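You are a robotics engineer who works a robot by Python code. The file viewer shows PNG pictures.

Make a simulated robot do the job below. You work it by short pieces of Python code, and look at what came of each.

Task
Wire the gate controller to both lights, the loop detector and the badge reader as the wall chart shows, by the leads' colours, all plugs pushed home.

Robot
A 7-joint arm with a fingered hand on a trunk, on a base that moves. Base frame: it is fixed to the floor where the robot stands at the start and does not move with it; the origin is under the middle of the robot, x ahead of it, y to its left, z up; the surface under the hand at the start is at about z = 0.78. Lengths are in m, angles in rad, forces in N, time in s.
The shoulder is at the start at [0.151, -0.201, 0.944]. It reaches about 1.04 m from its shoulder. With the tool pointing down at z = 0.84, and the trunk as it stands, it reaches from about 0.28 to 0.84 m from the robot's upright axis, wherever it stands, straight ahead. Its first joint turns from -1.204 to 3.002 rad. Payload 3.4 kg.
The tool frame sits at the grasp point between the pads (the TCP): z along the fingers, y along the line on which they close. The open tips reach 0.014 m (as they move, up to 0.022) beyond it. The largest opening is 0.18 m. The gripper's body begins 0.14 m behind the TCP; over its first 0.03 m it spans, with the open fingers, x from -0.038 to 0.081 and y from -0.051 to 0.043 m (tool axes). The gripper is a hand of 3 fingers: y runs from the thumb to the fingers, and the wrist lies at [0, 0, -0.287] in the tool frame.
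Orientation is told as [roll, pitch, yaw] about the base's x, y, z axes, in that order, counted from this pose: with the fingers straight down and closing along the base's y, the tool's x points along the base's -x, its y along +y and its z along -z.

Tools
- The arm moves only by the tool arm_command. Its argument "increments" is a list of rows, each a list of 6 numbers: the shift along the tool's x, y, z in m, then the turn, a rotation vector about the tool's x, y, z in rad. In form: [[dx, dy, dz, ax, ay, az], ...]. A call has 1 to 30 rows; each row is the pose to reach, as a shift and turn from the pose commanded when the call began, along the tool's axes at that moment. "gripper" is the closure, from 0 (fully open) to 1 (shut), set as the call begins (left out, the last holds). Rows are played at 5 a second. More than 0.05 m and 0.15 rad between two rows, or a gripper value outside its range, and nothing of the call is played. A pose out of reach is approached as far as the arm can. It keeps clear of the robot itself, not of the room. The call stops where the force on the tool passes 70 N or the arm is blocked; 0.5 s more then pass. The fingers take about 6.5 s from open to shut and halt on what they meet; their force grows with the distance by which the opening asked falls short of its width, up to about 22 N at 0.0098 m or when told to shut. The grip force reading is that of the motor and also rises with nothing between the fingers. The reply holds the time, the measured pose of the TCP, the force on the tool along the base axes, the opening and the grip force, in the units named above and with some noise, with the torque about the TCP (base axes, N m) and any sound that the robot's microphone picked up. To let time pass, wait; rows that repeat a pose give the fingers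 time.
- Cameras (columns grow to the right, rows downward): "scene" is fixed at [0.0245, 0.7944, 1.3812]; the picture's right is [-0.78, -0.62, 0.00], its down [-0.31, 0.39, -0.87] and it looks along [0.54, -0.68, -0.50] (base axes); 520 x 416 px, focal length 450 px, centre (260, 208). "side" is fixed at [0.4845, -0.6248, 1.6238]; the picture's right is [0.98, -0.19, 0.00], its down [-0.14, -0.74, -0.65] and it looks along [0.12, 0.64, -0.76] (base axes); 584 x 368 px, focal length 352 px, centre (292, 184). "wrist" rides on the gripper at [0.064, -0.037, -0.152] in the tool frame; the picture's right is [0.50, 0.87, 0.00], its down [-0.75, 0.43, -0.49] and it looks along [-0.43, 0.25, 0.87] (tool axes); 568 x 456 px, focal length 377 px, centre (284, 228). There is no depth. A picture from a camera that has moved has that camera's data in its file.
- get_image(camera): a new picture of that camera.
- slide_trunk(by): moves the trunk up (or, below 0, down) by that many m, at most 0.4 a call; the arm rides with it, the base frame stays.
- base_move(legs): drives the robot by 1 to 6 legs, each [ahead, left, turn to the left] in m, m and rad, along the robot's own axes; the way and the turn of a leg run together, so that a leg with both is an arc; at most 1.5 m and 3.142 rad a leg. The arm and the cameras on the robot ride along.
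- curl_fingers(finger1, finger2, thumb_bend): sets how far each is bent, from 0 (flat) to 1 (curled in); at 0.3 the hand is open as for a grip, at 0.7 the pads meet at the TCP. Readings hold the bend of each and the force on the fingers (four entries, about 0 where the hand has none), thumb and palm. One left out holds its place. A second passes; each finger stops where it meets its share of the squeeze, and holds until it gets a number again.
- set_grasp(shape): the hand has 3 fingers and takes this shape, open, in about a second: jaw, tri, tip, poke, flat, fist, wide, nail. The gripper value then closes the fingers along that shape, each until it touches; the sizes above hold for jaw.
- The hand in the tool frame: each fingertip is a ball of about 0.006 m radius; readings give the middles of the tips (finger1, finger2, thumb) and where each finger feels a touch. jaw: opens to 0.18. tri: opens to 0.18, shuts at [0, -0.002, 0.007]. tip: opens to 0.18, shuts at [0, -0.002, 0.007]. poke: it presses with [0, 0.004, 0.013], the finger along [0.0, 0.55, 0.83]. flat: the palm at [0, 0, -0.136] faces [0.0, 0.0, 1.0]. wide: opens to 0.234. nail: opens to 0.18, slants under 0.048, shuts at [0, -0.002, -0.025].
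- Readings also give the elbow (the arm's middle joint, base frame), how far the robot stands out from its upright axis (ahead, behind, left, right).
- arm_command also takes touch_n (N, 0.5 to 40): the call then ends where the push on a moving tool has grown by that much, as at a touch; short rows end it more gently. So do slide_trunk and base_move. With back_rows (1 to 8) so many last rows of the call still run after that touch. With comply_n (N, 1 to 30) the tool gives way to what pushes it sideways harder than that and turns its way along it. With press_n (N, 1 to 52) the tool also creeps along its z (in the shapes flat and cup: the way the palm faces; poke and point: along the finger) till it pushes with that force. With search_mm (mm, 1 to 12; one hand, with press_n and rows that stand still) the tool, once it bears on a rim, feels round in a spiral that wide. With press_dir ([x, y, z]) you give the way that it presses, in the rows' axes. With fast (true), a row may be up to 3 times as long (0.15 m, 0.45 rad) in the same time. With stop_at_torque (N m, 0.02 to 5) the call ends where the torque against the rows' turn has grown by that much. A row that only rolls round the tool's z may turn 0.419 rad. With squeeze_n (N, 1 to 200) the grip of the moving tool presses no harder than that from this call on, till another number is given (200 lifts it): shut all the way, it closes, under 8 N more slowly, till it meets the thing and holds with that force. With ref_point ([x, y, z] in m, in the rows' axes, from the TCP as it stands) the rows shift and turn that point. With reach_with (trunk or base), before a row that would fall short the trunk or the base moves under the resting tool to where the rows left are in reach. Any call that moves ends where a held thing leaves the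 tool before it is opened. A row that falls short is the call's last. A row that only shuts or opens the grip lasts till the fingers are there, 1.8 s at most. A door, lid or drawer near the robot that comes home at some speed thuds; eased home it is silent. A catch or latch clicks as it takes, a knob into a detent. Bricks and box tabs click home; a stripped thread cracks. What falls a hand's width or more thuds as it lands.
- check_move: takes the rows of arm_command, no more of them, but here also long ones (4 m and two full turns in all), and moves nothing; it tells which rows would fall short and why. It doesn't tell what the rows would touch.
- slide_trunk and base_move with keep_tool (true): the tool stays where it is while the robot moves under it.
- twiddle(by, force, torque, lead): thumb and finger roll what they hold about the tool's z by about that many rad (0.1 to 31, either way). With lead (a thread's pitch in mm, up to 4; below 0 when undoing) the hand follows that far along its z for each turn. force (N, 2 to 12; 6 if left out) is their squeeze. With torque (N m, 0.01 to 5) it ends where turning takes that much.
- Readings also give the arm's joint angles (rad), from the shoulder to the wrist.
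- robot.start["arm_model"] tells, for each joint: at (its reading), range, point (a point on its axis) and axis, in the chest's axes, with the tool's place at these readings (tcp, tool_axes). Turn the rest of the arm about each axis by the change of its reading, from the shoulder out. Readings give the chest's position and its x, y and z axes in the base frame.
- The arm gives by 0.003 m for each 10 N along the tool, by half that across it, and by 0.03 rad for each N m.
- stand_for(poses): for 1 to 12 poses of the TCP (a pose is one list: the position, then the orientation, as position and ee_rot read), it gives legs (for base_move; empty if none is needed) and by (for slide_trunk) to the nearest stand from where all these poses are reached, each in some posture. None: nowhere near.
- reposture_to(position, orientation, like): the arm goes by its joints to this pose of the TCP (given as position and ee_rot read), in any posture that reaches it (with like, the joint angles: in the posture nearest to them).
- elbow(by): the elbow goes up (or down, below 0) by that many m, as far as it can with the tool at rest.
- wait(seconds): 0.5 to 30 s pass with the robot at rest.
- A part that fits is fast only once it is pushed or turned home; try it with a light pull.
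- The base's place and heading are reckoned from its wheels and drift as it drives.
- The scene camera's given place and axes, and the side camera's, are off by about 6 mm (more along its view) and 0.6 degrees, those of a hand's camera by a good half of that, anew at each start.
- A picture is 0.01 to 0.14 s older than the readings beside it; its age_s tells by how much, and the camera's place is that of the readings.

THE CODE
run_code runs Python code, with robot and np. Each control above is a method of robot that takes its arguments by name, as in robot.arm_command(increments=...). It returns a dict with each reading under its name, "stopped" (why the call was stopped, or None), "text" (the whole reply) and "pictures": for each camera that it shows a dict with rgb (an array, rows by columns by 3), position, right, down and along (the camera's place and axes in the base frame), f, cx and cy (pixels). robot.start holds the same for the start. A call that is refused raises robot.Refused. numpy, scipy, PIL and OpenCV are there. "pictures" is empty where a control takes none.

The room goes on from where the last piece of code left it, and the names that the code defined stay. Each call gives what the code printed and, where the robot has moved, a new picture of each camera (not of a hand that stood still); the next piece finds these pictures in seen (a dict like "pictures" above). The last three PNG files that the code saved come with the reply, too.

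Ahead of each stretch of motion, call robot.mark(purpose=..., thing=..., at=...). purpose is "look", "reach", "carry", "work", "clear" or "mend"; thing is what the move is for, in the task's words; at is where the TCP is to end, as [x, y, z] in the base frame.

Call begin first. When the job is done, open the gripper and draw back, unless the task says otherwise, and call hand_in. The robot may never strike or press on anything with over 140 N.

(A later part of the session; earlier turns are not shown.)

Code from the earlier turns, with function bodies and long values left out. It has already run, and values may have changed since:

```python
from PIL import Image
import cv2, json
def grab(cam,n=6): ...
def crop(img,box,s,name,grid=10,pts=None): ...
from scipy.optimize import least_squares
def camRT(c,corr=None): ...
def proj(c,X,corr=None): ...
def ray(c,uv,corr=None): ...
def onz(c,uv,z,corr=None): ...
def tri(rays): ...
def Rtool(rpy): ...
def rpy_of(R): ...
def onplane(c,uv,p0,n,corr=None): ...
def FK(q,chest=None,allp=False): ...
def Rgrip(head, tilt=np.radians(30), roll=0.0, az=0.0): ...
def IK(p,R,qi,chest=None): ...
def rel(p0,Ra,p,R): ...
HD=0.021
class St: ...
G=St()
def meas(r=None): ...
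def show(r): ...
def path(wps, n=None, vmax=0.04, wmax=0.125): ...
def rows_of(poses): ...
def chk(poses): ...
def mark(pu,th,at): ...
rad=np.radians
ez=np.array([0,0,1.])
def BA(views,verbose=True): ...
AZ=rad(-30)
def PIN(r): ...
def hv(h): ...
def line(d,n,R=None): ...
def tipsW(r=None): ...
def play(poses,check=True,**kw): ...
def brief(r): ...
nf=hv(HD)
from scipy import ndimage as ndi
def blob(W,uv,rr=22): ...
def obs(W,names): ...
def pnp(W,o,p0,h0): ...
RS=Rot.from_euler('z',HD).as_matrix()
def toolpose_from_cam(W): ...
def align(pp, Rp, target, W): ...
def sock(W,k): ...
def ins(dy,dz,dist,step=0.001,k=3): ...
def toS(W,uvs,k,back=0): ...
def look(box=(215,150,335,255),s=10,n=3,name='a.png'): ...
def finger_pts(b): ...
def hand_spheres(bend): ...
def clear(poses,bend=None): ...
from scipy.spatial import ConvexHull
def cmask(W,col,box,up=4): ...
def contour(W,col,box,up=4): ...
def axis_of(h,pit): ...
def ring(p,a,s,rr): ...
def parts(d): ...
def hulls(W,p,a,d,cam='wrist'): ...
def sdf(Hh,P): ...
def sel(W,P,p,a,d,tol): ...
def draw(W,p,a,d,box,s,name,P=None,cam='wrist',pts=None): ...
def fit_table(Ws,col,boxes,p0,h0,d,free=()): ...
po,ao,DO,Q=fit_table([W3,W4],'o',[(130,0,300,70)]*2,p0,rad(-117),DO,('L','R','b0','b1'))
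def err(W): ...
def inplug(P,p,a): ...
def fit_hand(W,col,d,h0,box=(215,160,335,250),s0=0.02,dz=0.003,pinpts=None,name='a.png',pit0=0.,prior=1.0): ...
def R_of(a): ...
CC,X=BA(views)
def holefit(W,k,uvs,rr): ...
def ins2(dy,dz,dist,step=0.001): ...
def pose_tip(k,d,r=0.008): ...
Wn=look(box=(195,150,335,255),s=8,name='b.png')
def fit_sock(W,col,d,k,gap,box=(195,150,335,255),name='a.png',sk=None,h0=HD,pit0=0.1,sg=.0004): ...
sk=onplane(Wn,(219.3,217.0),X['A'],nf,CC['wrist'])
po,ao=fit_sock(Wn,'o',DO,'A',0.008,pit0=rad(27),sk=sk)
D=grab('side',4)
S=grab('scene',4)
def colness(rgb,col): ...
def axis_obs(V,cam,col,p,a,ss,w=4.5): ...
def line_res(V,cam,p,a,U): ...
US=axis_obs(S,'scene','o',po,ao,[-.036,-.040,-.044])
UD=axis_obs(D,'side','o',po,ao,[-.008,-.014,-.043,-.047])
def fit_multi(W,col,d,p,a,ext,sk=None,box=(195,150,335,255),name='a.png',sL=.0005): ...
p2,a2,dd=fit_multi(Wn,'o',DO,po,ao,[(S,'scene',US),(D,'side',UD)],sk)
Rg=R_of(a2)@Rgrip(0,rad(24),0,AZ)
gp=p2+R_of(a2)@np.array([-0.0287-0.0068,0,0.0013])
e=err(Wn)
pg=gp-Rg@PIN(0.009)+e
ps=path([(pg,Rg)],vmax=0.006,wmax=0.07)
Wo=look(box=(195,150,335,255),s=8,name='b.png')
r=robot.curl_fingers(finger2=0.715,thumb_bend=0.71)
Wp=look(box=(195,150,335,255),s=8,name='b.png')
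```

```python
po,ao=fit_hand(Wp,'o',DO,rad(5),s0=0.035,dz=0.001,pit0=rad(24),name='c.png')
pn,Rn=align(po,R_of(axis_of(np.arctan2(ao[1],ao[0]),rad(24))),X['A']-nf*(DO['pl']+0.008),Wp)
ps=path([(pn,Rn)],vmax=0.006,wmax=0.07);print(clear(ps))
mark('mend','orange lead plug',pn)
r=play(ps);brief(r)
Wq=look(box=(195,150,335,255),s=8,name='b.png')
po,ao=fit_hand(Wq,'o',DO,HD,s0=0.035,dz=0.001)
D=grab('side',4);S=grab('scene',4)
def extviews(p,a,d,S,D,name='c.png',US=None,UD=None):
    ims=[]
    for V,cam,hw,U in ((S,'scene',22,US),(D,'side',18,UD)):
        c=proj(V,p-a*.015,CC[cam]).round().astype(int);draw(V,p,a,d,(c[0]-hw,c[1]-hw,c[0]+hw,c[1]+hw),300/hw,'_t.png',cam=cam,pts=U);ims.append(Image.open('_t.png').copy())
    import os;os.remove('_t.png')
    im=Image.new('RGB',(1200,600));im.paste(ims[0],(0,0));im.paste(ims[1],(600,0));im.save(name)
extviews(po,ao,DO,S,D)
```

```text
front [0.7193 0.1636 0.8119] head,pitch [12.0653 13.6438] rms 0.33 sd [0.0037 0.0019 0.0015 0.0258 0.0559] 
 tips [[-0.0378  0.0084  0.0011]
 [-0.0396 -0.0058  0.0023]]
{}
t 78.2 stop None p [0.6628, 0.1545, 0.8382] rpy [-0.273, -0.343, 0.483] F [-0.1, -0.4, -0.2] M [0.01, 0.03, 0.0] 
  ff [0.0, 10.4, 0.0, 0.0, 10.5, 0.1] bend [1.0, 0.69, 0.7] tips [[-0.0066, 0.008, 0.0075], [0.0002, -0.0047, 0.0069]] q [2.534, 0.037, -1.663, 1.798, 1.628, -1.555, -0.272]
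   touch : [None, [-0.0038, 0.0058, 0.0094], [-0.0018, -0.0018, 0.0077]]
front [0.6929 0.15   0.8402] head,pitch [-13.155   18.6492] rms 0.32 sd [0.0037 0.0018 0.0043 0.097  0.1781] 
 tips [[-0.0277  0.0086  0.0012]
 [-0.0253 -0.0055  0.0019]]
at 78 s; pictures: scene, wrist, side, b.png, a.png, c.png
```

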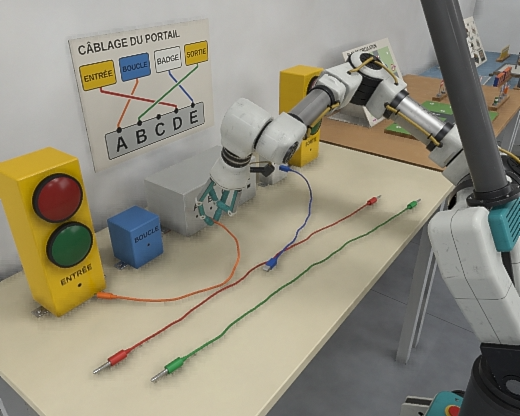

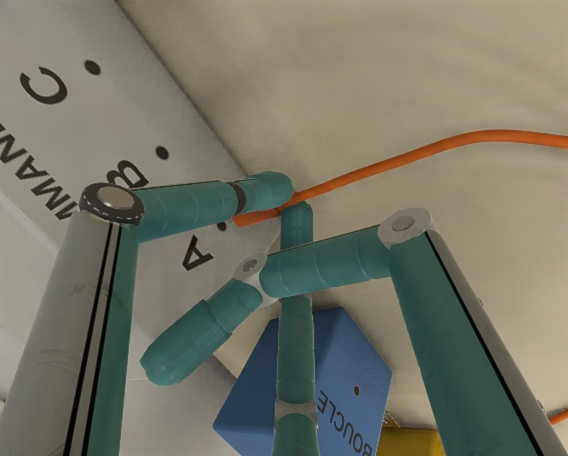

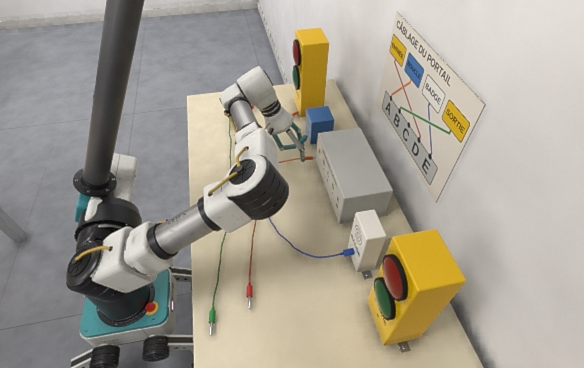

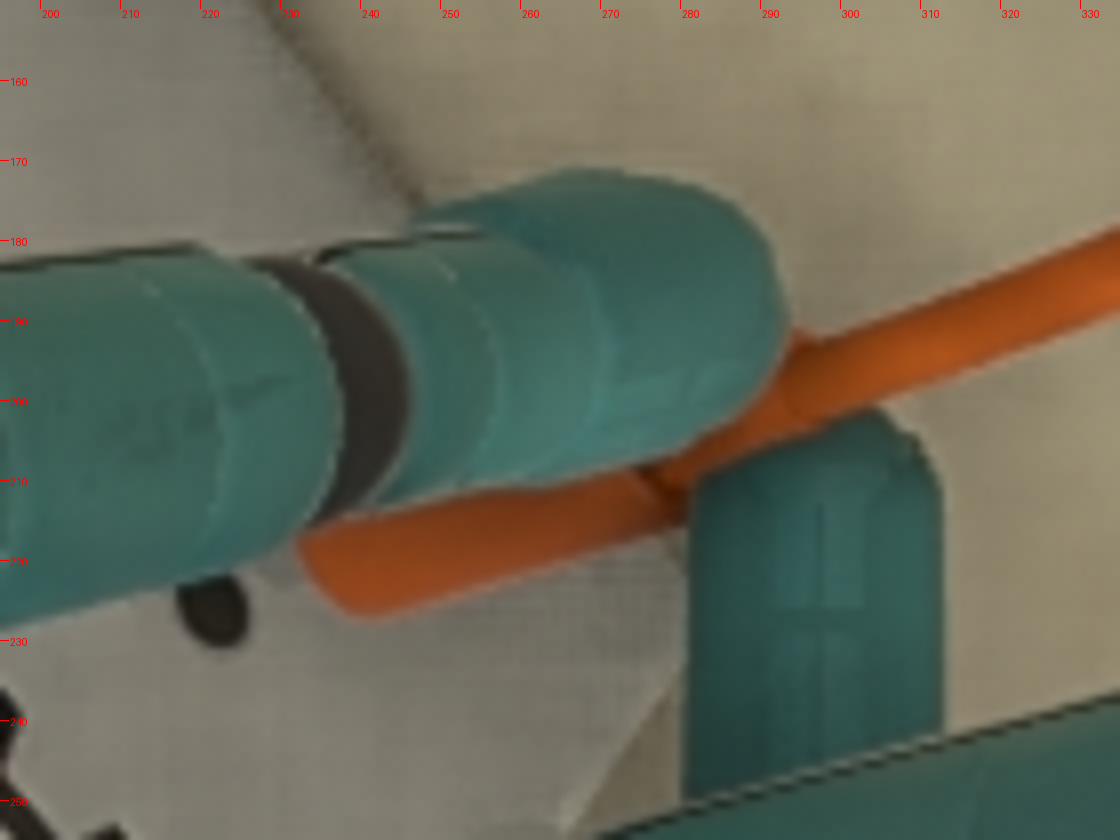

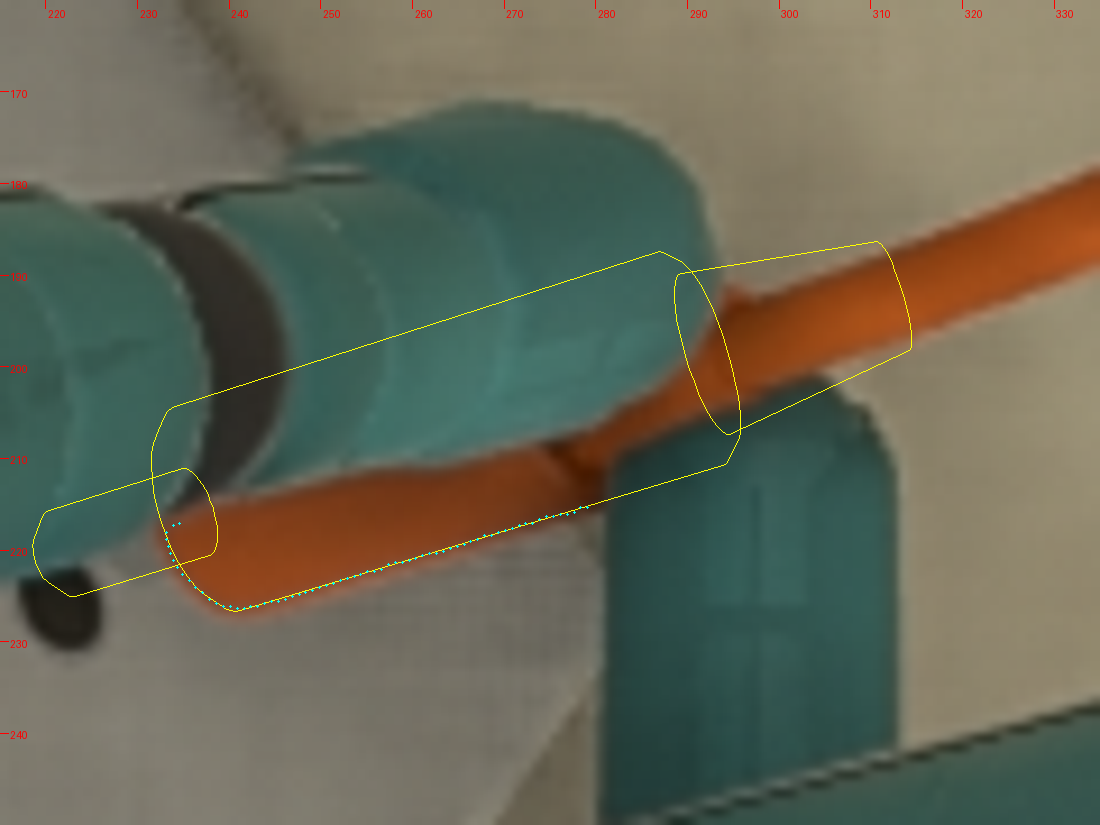

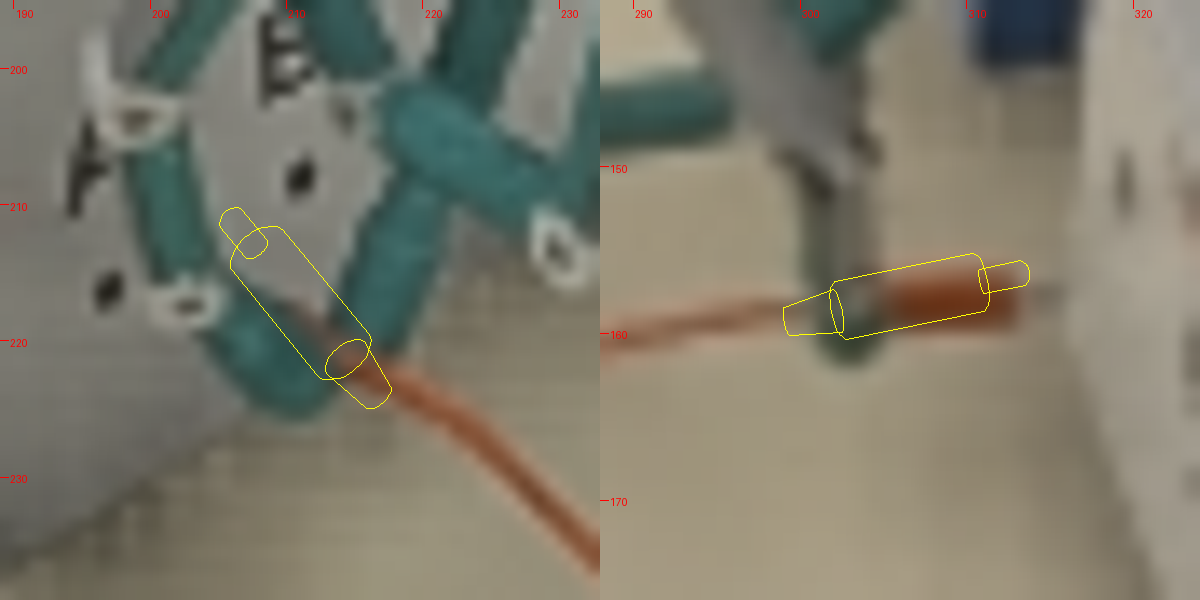

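```python
def fitg(W,col,d,p,a,rings=(),ext=(),extp=(),sk=None,tipdz=None,box=(195,150,335,255),name='a.png',pinpts=None,tols=(8,4,2),extra=None):
    P=contour(W,col,box);x=np.r_[p,np.arctan2(a[1],a[0]),np.arcsin(a[2]),d['L'],d['R']]
    pm,Rm=toolpose_from_cam(W);tp=pm+np.array(W['r']['fingertips'][1:])@Rm.T;mid=tp.mean(0)
    T2=np.linspace(0,2*np.pi,400)
    def un(x): return x[:3],axis_of(*x[3:5]),dict(d,L=x[5],R=x[6])
    def rd(p,a,s,rr,uv):
        Rr=R_of(a);q=proj(W,p+a*s+rr*(np.outer(np.cos(T2),Rr[:,1])+np.outer(np.sin(T2),Rr[:,2])),CC['wrist']);return sdf(ConvexHull(q),np.array(uv))
    for tol in tols:
        Q=sel(W,P,*un(x),tol)
        def f(x):
            p,a,dd=un(x);Hs=hulls(W,p,a,dd);o=[np.minimum(sdf(Hs[0],Q),sdf(Hs[1],Q)),[(x[5]-d['L'])/.0004,(x[6]-d['R'])/.00012]]
            for nm,uv in rings:
                s,rr={'b0':(-dd['L'],dd['b0']+.0003),'b1':(-dd['L']-dd['bl'],dd['b1'])}[nm];o.append(rd(p,a,s,rr,uv)/0.7)
            for V,cam,U in ext:o.append(line_res(V,cam,p,a,U)/0.5)
            for V,cam,s,uv in extp:o.append((proj(V,p+a*s,CC[cam])-uv)/0.4)
            if sk is not None:o.append(inplug(sk,p,a)[1:]/.0007)
            if tipdz is not None:m=inplug(mid,p,a);o.append([m[1]/.001,(m[2]-tipdz)/.001])
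            if pinpts is not None:o.append(sdf(Hs[2],np.array(pinpts))/0.4)
            return np.concatenate(o)
        s=least_squares(f,x,x_scale=[.001]*3+[.03]*2+[.001]*2,loss='soft_l1',f_scale=1.0);x=s.x
    p,a,dd=un(x);cov=np.linalg.pinv(s.jac.T@s.jac)
    print('front',p,'head,pitch',np.degrees(x[3:5]),'L,R',x[5:],'sd',np.sqrt(np.diag(cov))[:5],[line_res(V,cam,p,a,U).round(2) for V,cam,U in ext],'\n tips',inplug(tp,p,a))
    draw(W,p,a,dd,box,1100/(box[2]-box[0]),name,Q,pts=pinpts);return p,a
mid=tipsW()[1:].mean(0);p0=mid+nf*0.036-ez*.001
UD=axis_obs(D,'side','o',p0,nf,[-.005,-.012,-.018,-.047])
rings=[('b0',[(276.3,209.4),(280,212.5)]),('b1',[(293.5,199.4),(296,202.5),(295.6,191.5)])]
po,ao=fitg(Wq,'o',DO,p0,nf,rings,[(D,'side',UD)],[(D,'side',0,(313.2,158.1))],tipdz=0.0015)
extviews(po,ao,DO,S,D,UD=UD)
hc,res=holefit(Wq,'A',[(217,223.5),(219.5,229),(223,230.7),(226,227),(225,223)],0.0034);print(hc,res)
tp=(po+ao*DO['pl']-X['A'])@RS;print(tp,hc-tp)
```

```text
front [0.7029 0.156  0.8324] head,pitch [-3.8715  1.7892] L,R [0.0291 0.0032] sd [0.0009 0.0003 0.0009 0.0134 0.0199] [array([-0.83, -0.78, -0.67, -0.34])] 
 tips [[-0.0343  0.0062  0.0012]
 [-0.0346 -0.0081  0.0026]]
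[ 0.     -0.0008  0.001 ] [-0.0003 -0.0003  0.0001 -0.0001 -0.0003]
[-0.0112 -0.002   0.0089] [ 0.0112  0.0012 -0.0079]
at 78 s; pictures: a.png, c.png
```

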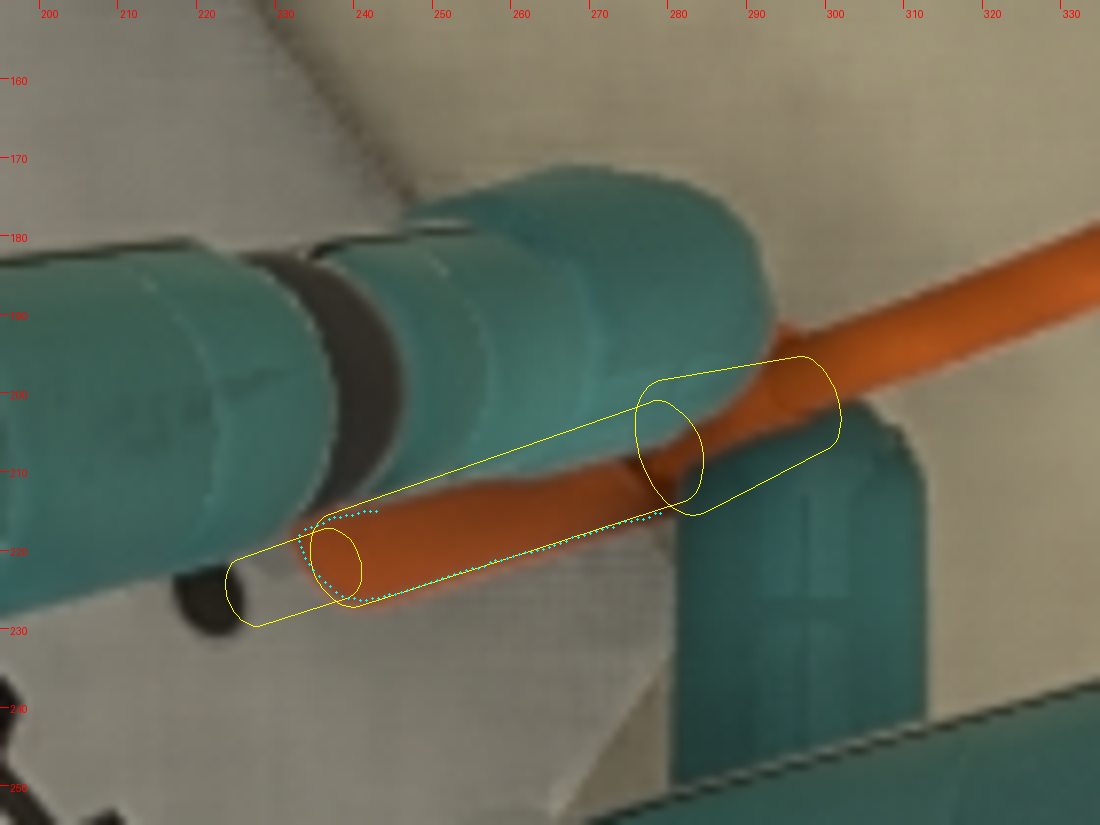

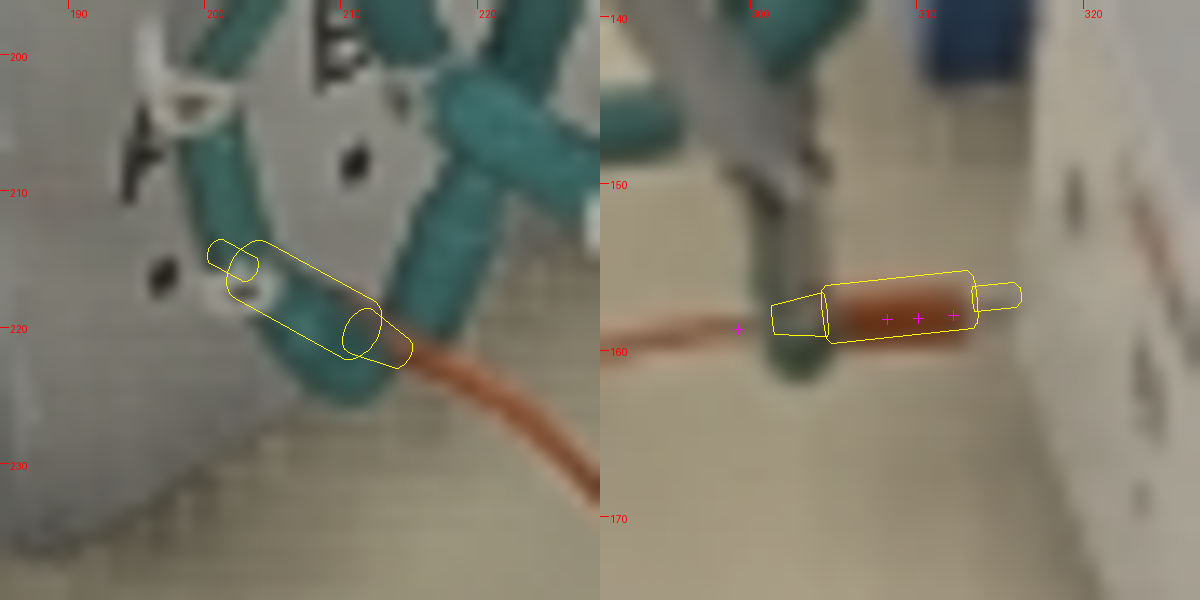

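```python
_cmask=cmask
def cmask(W,col,box,up=4):
    m,occ=_cmask(W,col,box,up)
    # bridge the thumb's dark joint ring
    k=np.zeros((5*up,22*up),np.uint8);cv2.line(k,(0,5*up-1),(22*up-1,0),1,1)
    c=cv2.morphologyEx(occ.astype(np.uint8),cv2.MORPH_CLOSE,k)>0
    c[:,max(0,(255-box[0])*up):]=False
    return m,occ|(c&~m)
import inspect
def fitg(W,col,d,p,a,rings=(),ext=(),extp=(),sk=None,tipdz=None,box=(195,150,335,255),name='a.png',pinpts=None,tols=(8,4,2)):
    P=contour(W,col,box);x=np.r_[p,np.arctan2(a[1],a[0]),np.arcsin(a[2]),d['L']]
    pm,Rm=toolpose_from_cam(W);tp=pm+np.array(W['r']['fingertips'][1:])@Rm.T;mid=tp.mean(0)
    T2=np.linspace(0,2*np.pi,100,endpoint=False)
    def un(x): return x[:3],axis_of(*x[3:5]),dict(d,L=x[5])
    def rd(p,a,s,rr,uv):
        Rr=R_of(a);q=proj(W,p+a*s+rr*(np.outer(np.cos(T2),Rr[:,1])+np.outer(np.sin(T2),Rr[:,2])),CC['wrist']);return sdf(ConvexHull(q),np.array(uv))
    for tol in tols:
        Q=sel(W,P,*un(x),tol)
        def f(x):
            p,a,dd=un(x);Hs=hulls(W,p,a,dd);e=np.minimum(sdf(Hs[0],Q),sdf(Hs[1],Q));e=e/(1+e*e)**.25
            o=[e,[(x[5]-d['L'])/.0004]]
            for nm,uv in rings:
                s,rr={'b0':(-dd['L'],dd['b0']+.0003),'b1':(-dd['L']-dd['bl'],dd['b1'])}[nm];o.append(rd(p,a,s,rr,uv)/0.7)
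            for V,cam,U in ext:o.append(line_res(V,cam,p,a,U)/0.5)
            for V,cam,s,uv in extp:o.append((proj(V,p+a*s,CC[cam])-uv)/0.4)
            if sk is not None:o.append(inplug(sk,p,a)[1:]/.0007)
            if tipdz is not None:m=inplug(mid,p,a);o.append([m[1]/.001,(m[2]-tipdz)/.001])
            if pinpts is not None:o.append(sdf(Hs[2],np.array(pinpts))/0.4)
            return np.concatenate(o)
        s=least_squares(f,x,x_scale=[.001]*3+[.03]*2+[.001]);x=s.x
    p,a,dd=un(x);cov=np.linalg.pinv(s.jac.T@s.jac)
    print('front',p,'head,pitch',np.degrees(x[3:5]),'L',x[5:],'sd',np.sqrt(np.diag(cov))[:5],[line_res(V,cam,p,a,U).round(2) for V,cam,U in ext],'\n tips',inplug(tp,p,a))
    draw(W,p,a,dd,box,1100/(box[2]-box[0]),name,Q,pts=pinpts);return p,a
po,ao=fitg(Wq,'o',DO,p0,nf,rings,[(D,'side',UD)],[(D,'side',0,(313.2,158.1))],tipdz=0.0015)
extviews(po,ao,DO,S,D,UD=UD)
hc,res=holefit(Wq,'A',[(217,223.5),(219.5,229),(223,230.7),(226,227),(225,223)],0.0032);print(hc,res)
tp=(po+ao*DO['pl']-X['A'])@RS;print(tp,hc-tp)
```

```text
front [0.7022 0.1542 0.8299] head,pitch [-3.1197 -2.2755] L [0.0288] sd [0.0007 0.0003 0.0007 0.0119 0.016 ] [array([0.06, 0.03, 0.06, 0.02])] 
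 tips [[-0.0338  0.0085  0.0012]
 [-0.0343 -0.0059  0.0027]]
[ 0.     -0.0007  0.0011] [ 0.     -0.0002  0.0001 -0.     -0.0001]
[-0.012  -0.0036  0.0058] [ 0.012   0.0029 -0.0047]
at 78 s; pictures: a.png, c.png
```

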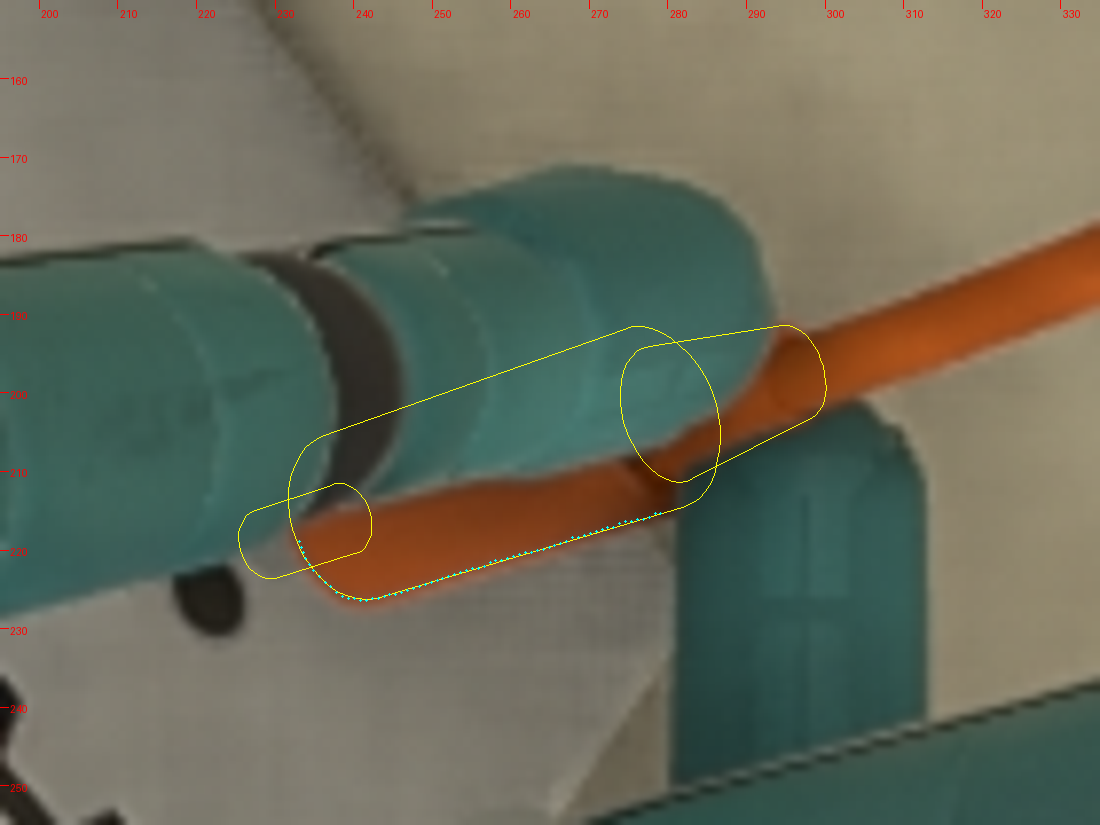

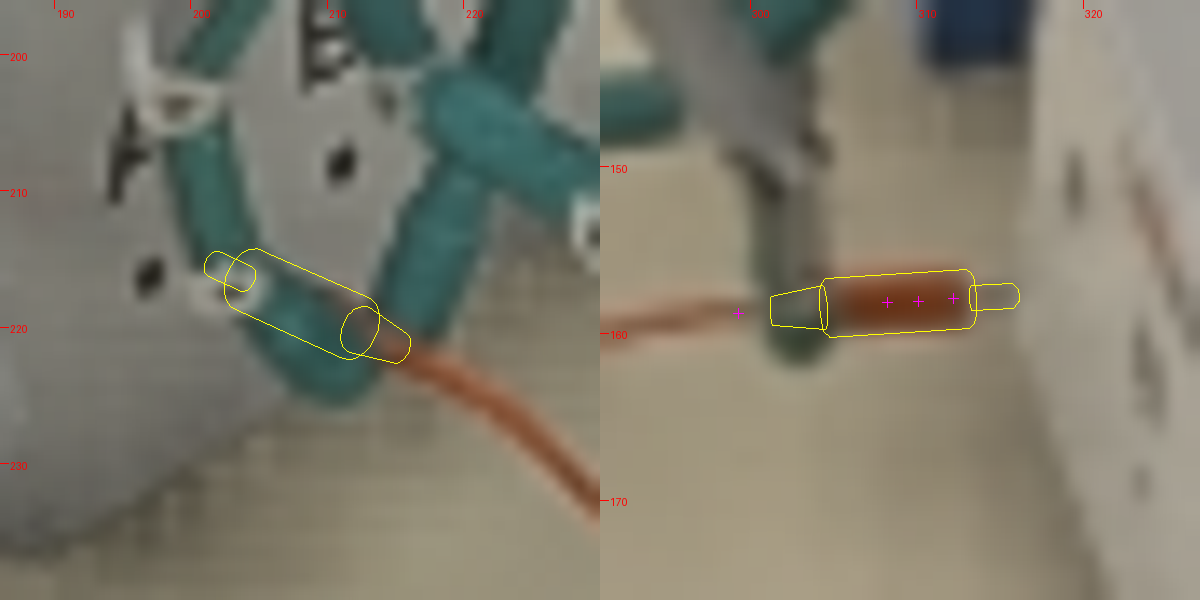

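```python
sk=X['A']+RS@hc
pm,Rm=toolpose_from_cam(Wq);pl_t=(Rm.T@(po-pm),Rm.T@ao)
pn,Rn=align(po,R_of(axis_of(rad(-3.1),rad(-1.0))),sk-nf*(DO['pl']+0.0025),Wq)
r=play(path([(pn,Rn)],vmax=0.005,wmax=0.05));brief(r)
Wr=look(box=(205,190,275,245),s=16,name='b.png')
pm,Rm=toolpose_from_cam(Wr);po,ao=pm+Rm@pl_t[0],Rm@pl_t[1]
o=obs(Wr,['B','C'])
dB=toS(Wr,[o['B']],'B')[0];dB0=toS(Wq,[obs(Wq,['B'])['B']],'B')[0]
hc2=hc+dB-dB0;tp=(po+ao*DO['pl']-X['A'])@RS;print(dB,dB0,tp,hc2-tp)
draw(Wr,po,ao,DO,(205,190,275,245),16,'a.png',pts=proj(Wr,ring(X['A']+RS@hc2,nf,0,.0032)[::5],CC['wrist']))
```

```text
t 79.7 stop None p [0.6718, 0.1545, 0.8332] rpy [-0.283, -0.359, 0.561] F [0.3, -0.5, -0.4] M [0.0, 0.02, 0.05] 
  ff [0.0, 10.4, 0.0, 0.0, 10.5, 0.0] bend [1.0, 0.69, 0.7] tips [[-0.0066, 0.008, 0.0075], [0.0002, -0.0047, 0.0069]] q [2.519, 0.059, -1.676, 1.822, 1.578, -1.524, -0.332]
   touch : [None, [-0.004, 0.0053, 0.009], [-0.0017, -0.0017, 0.0083]]
B [167.1479 143.905 ] [166.8216 141.4101] 151.8
C [97.1941 47.6114] [96.1444 44.37  ] 206.8
B [164.3684 152.5861] [162.2268 152.9347] 134.5
[ 0.     -0.001  -0.0008] [-0.     -0.0005  0.0013] [-0.0036 -0.0015  0.0002] [ 0.0036  0.0002 -0.0013]
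at 80 s; pictures: scene, wrist, side, b.png, a.png
```

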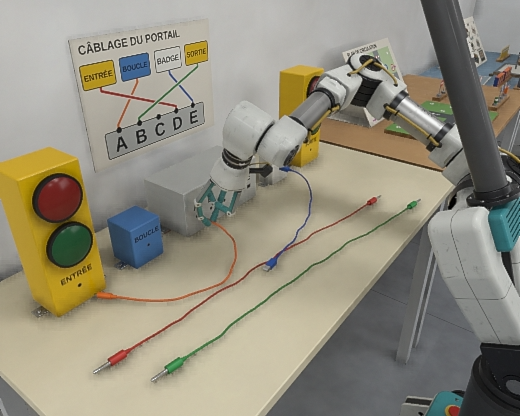

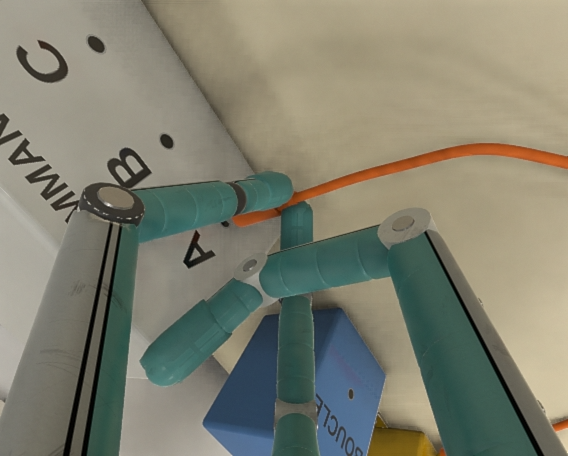

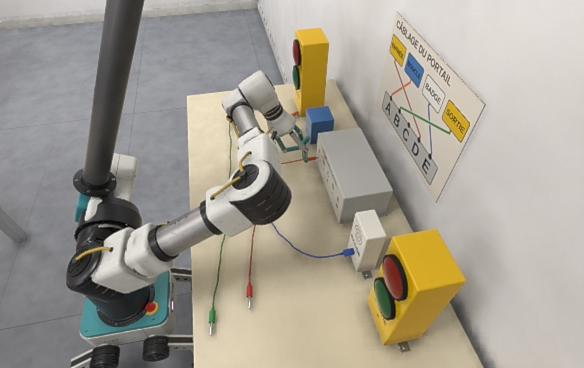

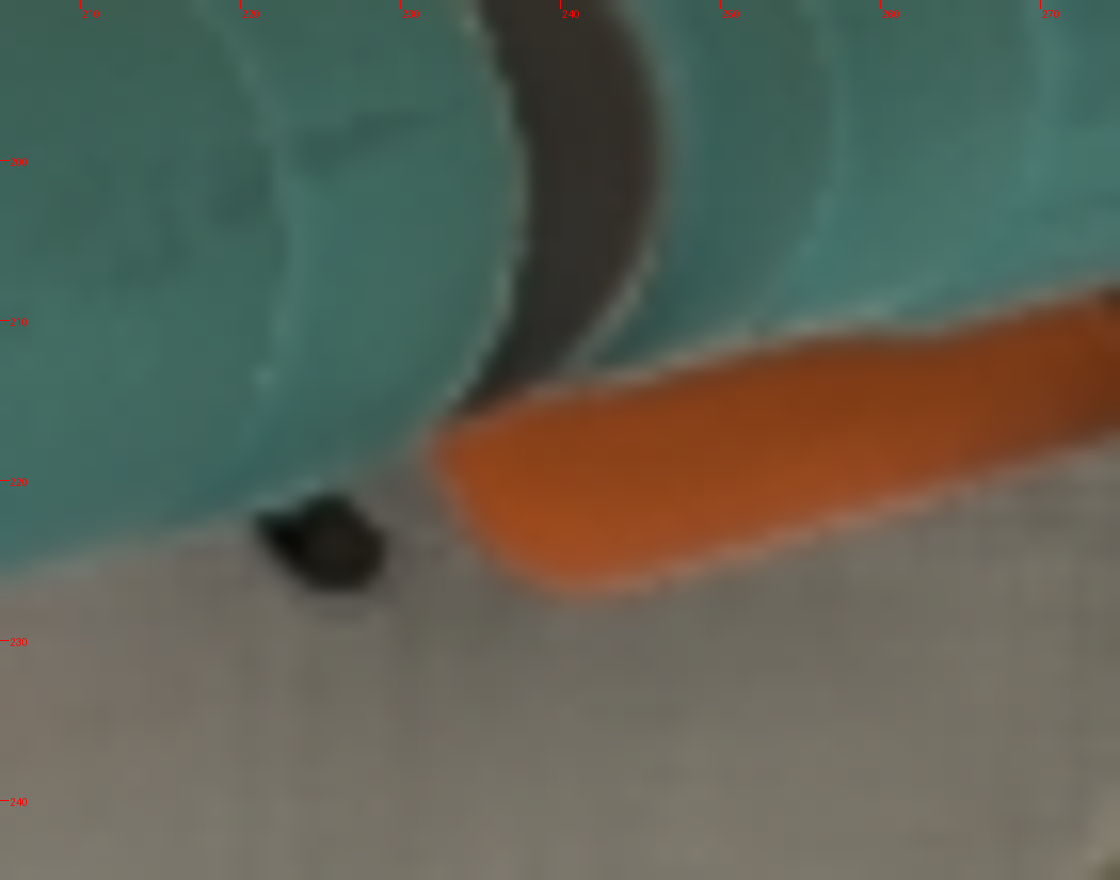

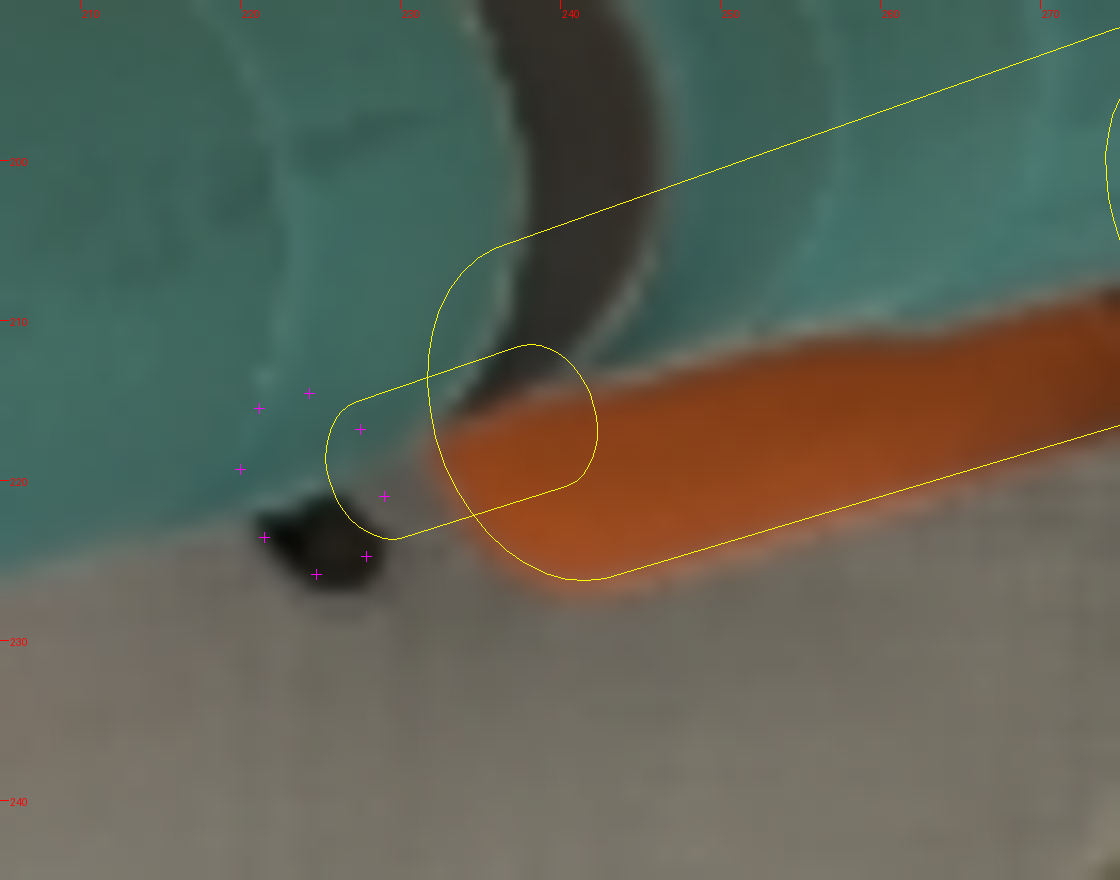

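```python
mark('work','orange lead plug',G.p+nf*0.013)
r=play(ins2(0.0008,-0.0007,0.0095),touch_n=5);brief(r);print((tipsW()-X['A'])@RS)
Ws=look(box=(195,150,335,255),s=8,name='b.png')
pm,Rm=toolpose_from_cam(Ws);po,ao=pm+Rm@pl_t[0],Rm@pl_t[1];draw(Ws,po,ao,DO,(205,180,305,245),11,'a.png')
```

```text
t 82.5 stop stopped in row 11: the force on the tool changed by as much as was asked; the commanded pose now lies on the row's line, as far along as the tool got p [0.6796, 0.1564, 0.8319] rpy [-0.283, -0.359, 0.561] F [-2.1, -0.6, -1.1] M [0.02, 0.03, 0.0] 
  ff [0.1, 11.2, 0.0, 0.0, 11.5, 0.1] bend [1.0, 0.68, 0.7] tips [[-0.0058, 0.0097, 0.0084], [0.0003, -0.0036, 0.0069]] q [2.508, 0.052, -1.693, 1.798, 1.574, -1.508, -0.349]
   touch : [None, [-0.004, 0.0055, 0.0096], [-0.0023, -0.001, 0.0086]]
   stopped in row 11 : the force on the tool changed by as much as was asked; the commanded pose now lies on the row's line, as far along as the tool got
[[-0.0334  0.0036  0.0901]
 [-0.0391  0.0104  0.0001]
 [-0.0392 -0.004   0.0028]]
at 83 s; pictures: scene, wrist, side, b.png, a.png
```

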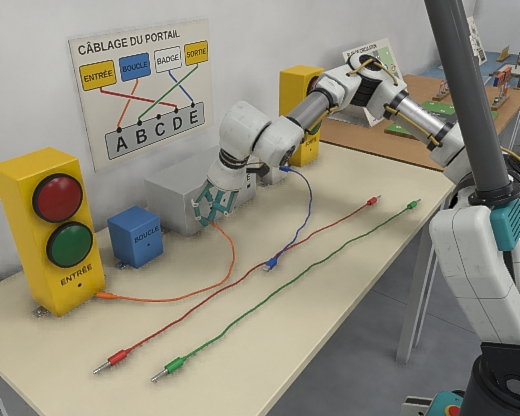

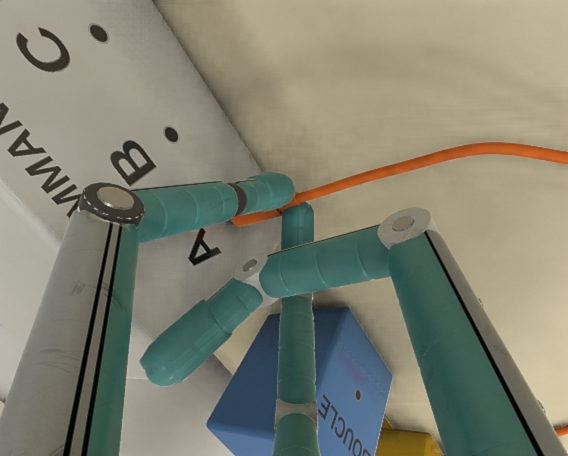

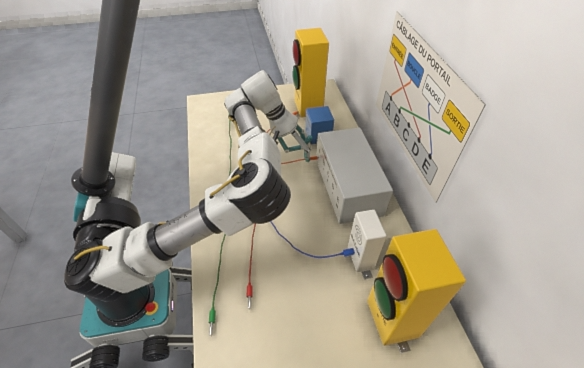

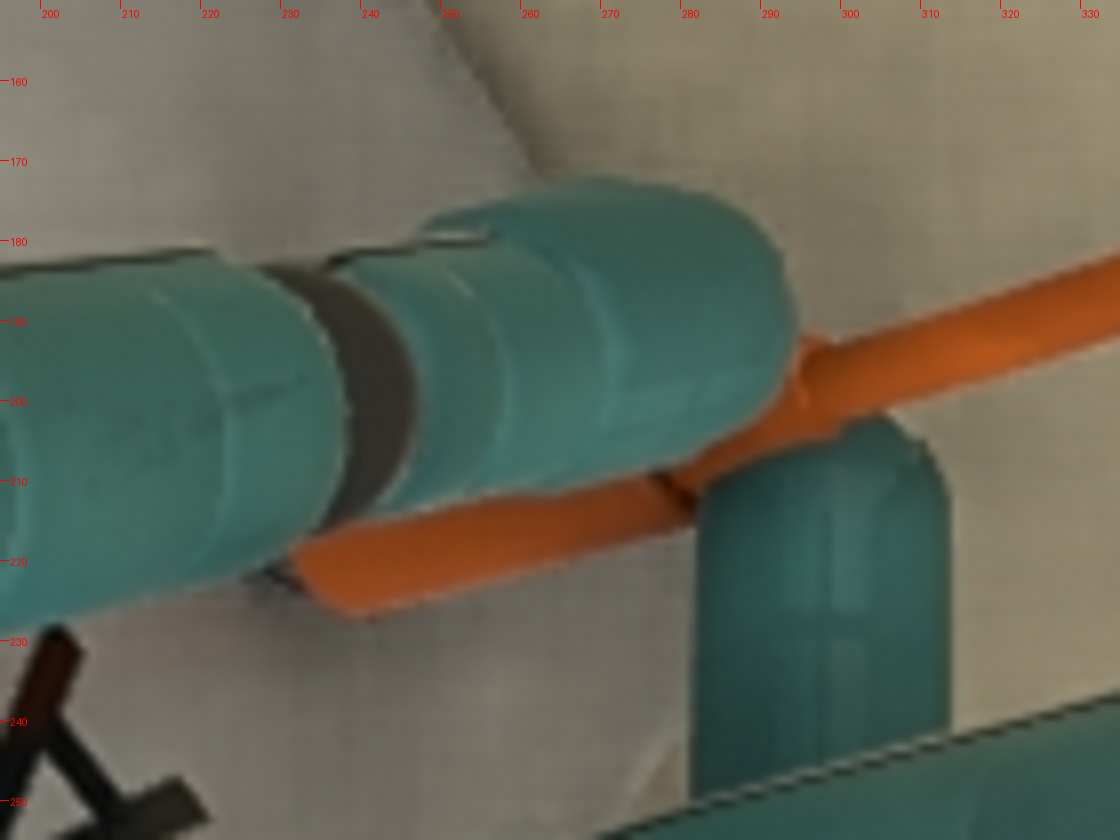

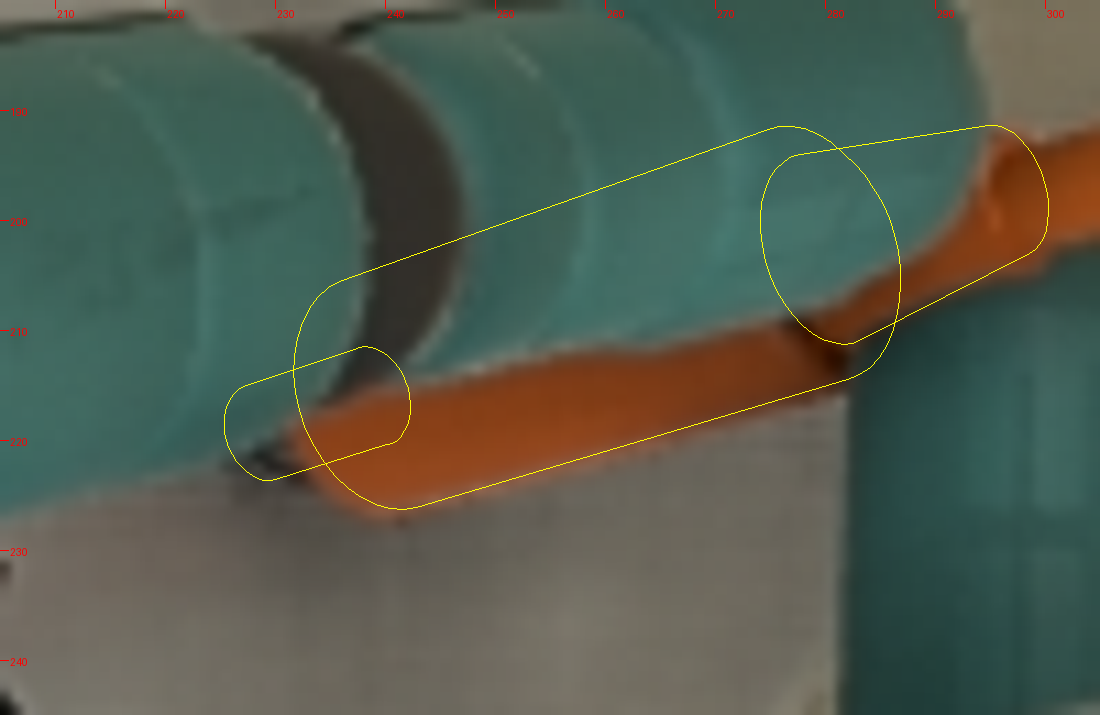

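```python
r=play(ins(-0.0012,0.0008,0.010,k=4),touch_n=16);brief(r);print((tipsW()-X['A'])@RS)
Ws=look(box=(195,150,335,255),s=8,name='b.png')
```

```text
t 85.2 stop None p [0.6837, 0.1552, 0.8338] rpy [-0.281, -0.352, 0.56] F [-11.9, -1.6, 0.7] M [0.01, 0.04, -0.08] 
  ff [0.0, 11.6, 0.1, 0.1, 17.0, 0.0] bend [1.0, 0.7, 0.7] tips [[-0.003, 0.0052, 0.0066], [0.0004, -0.0075, 0.0076]] q [2.503, 0.052, -1.691, 1.775, 1.578, -1.51, -0.374]
   touch : [None, [-0.0015, 0.0032, 0.0063], [-0.0026, -0.0056, 0.0093]]
[[-0.0288  0.0024  0.092 ]
 [-0.0363  0.004   0.0038]
 [-0.0334 -0.0088  0.005 ]]
at 85 s; pictures: scene, wrist, side, b.png
```

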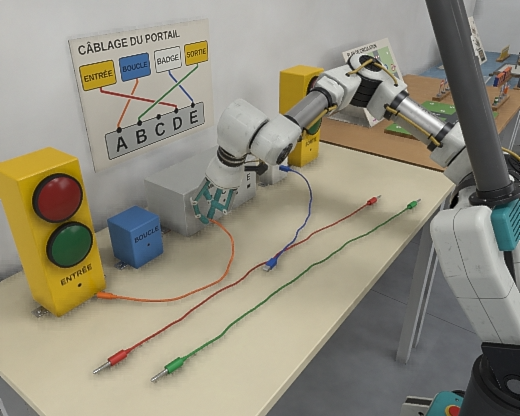

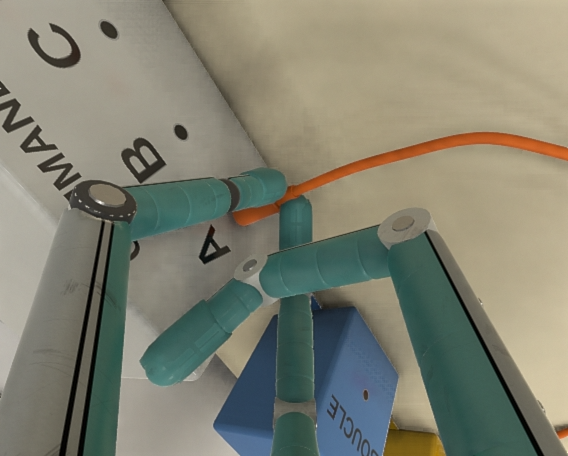

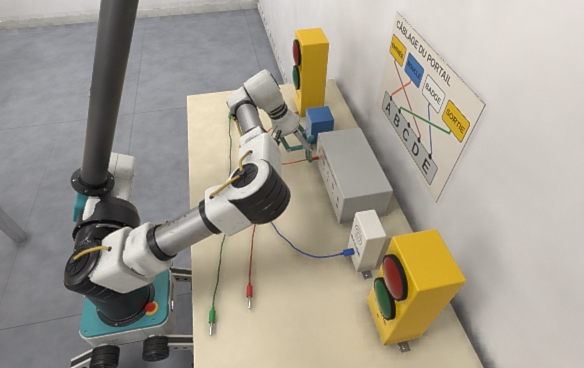

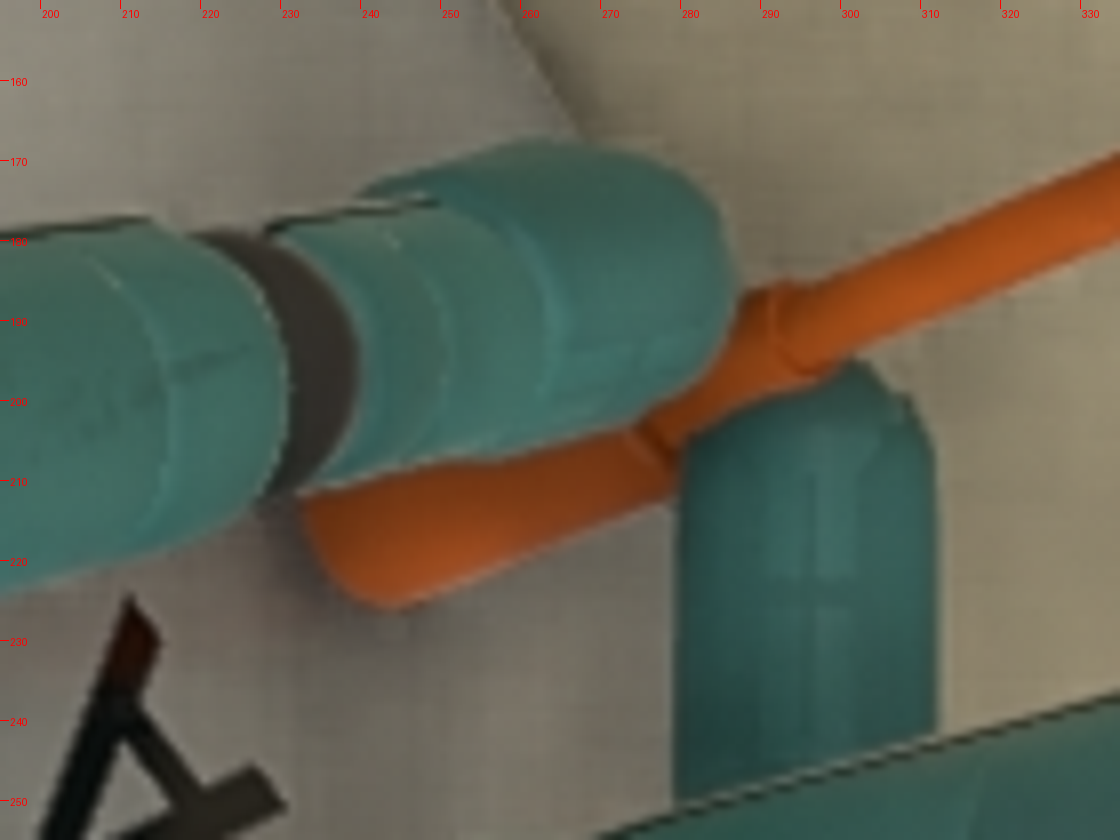

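```python
ps=ins(0.0028,-0.0018,0.004,step=0.0008,k=4);ps+=[ps[-1]]
r=play(ps,touch_n=10);brief(r);print((tipsW()-X['A'])@RS)
Ws=look(box=(195,150,335,255),s=8,name='b.png')
```

```text
t 86.8 stop None p [0.6873, 0.1577, 0.8316] rpy [-0.283, -0.351, 0.56] F [-15.9, -6.6, 1.1] M [-0.05, 0.11, -0.06] 
  ff [0.1, 12.3, 0.1, 0.0, 23.6, 0.0] bend [1.0, 0.69, 0.71] tips [[-0.0048, 0.0079, 0.0078], [0.0007, -0.0047, 0.0066]] q [2.496, 0.04, -1.695, 1.756, 1.576, -1.51, -0.382]
   touch : [None, [-0.0025, 0.0049, 0.0081], [-0.0025, -0.0029, 0.0076]]
   heard : snap
[[-0.0251  0.005   0.0898]
 [-0.0318  0.0095  0.0004]
 [-0.0315 -0.004   0.0029]]
at 87 s; pictures: scene, wrist, side, b.png
```

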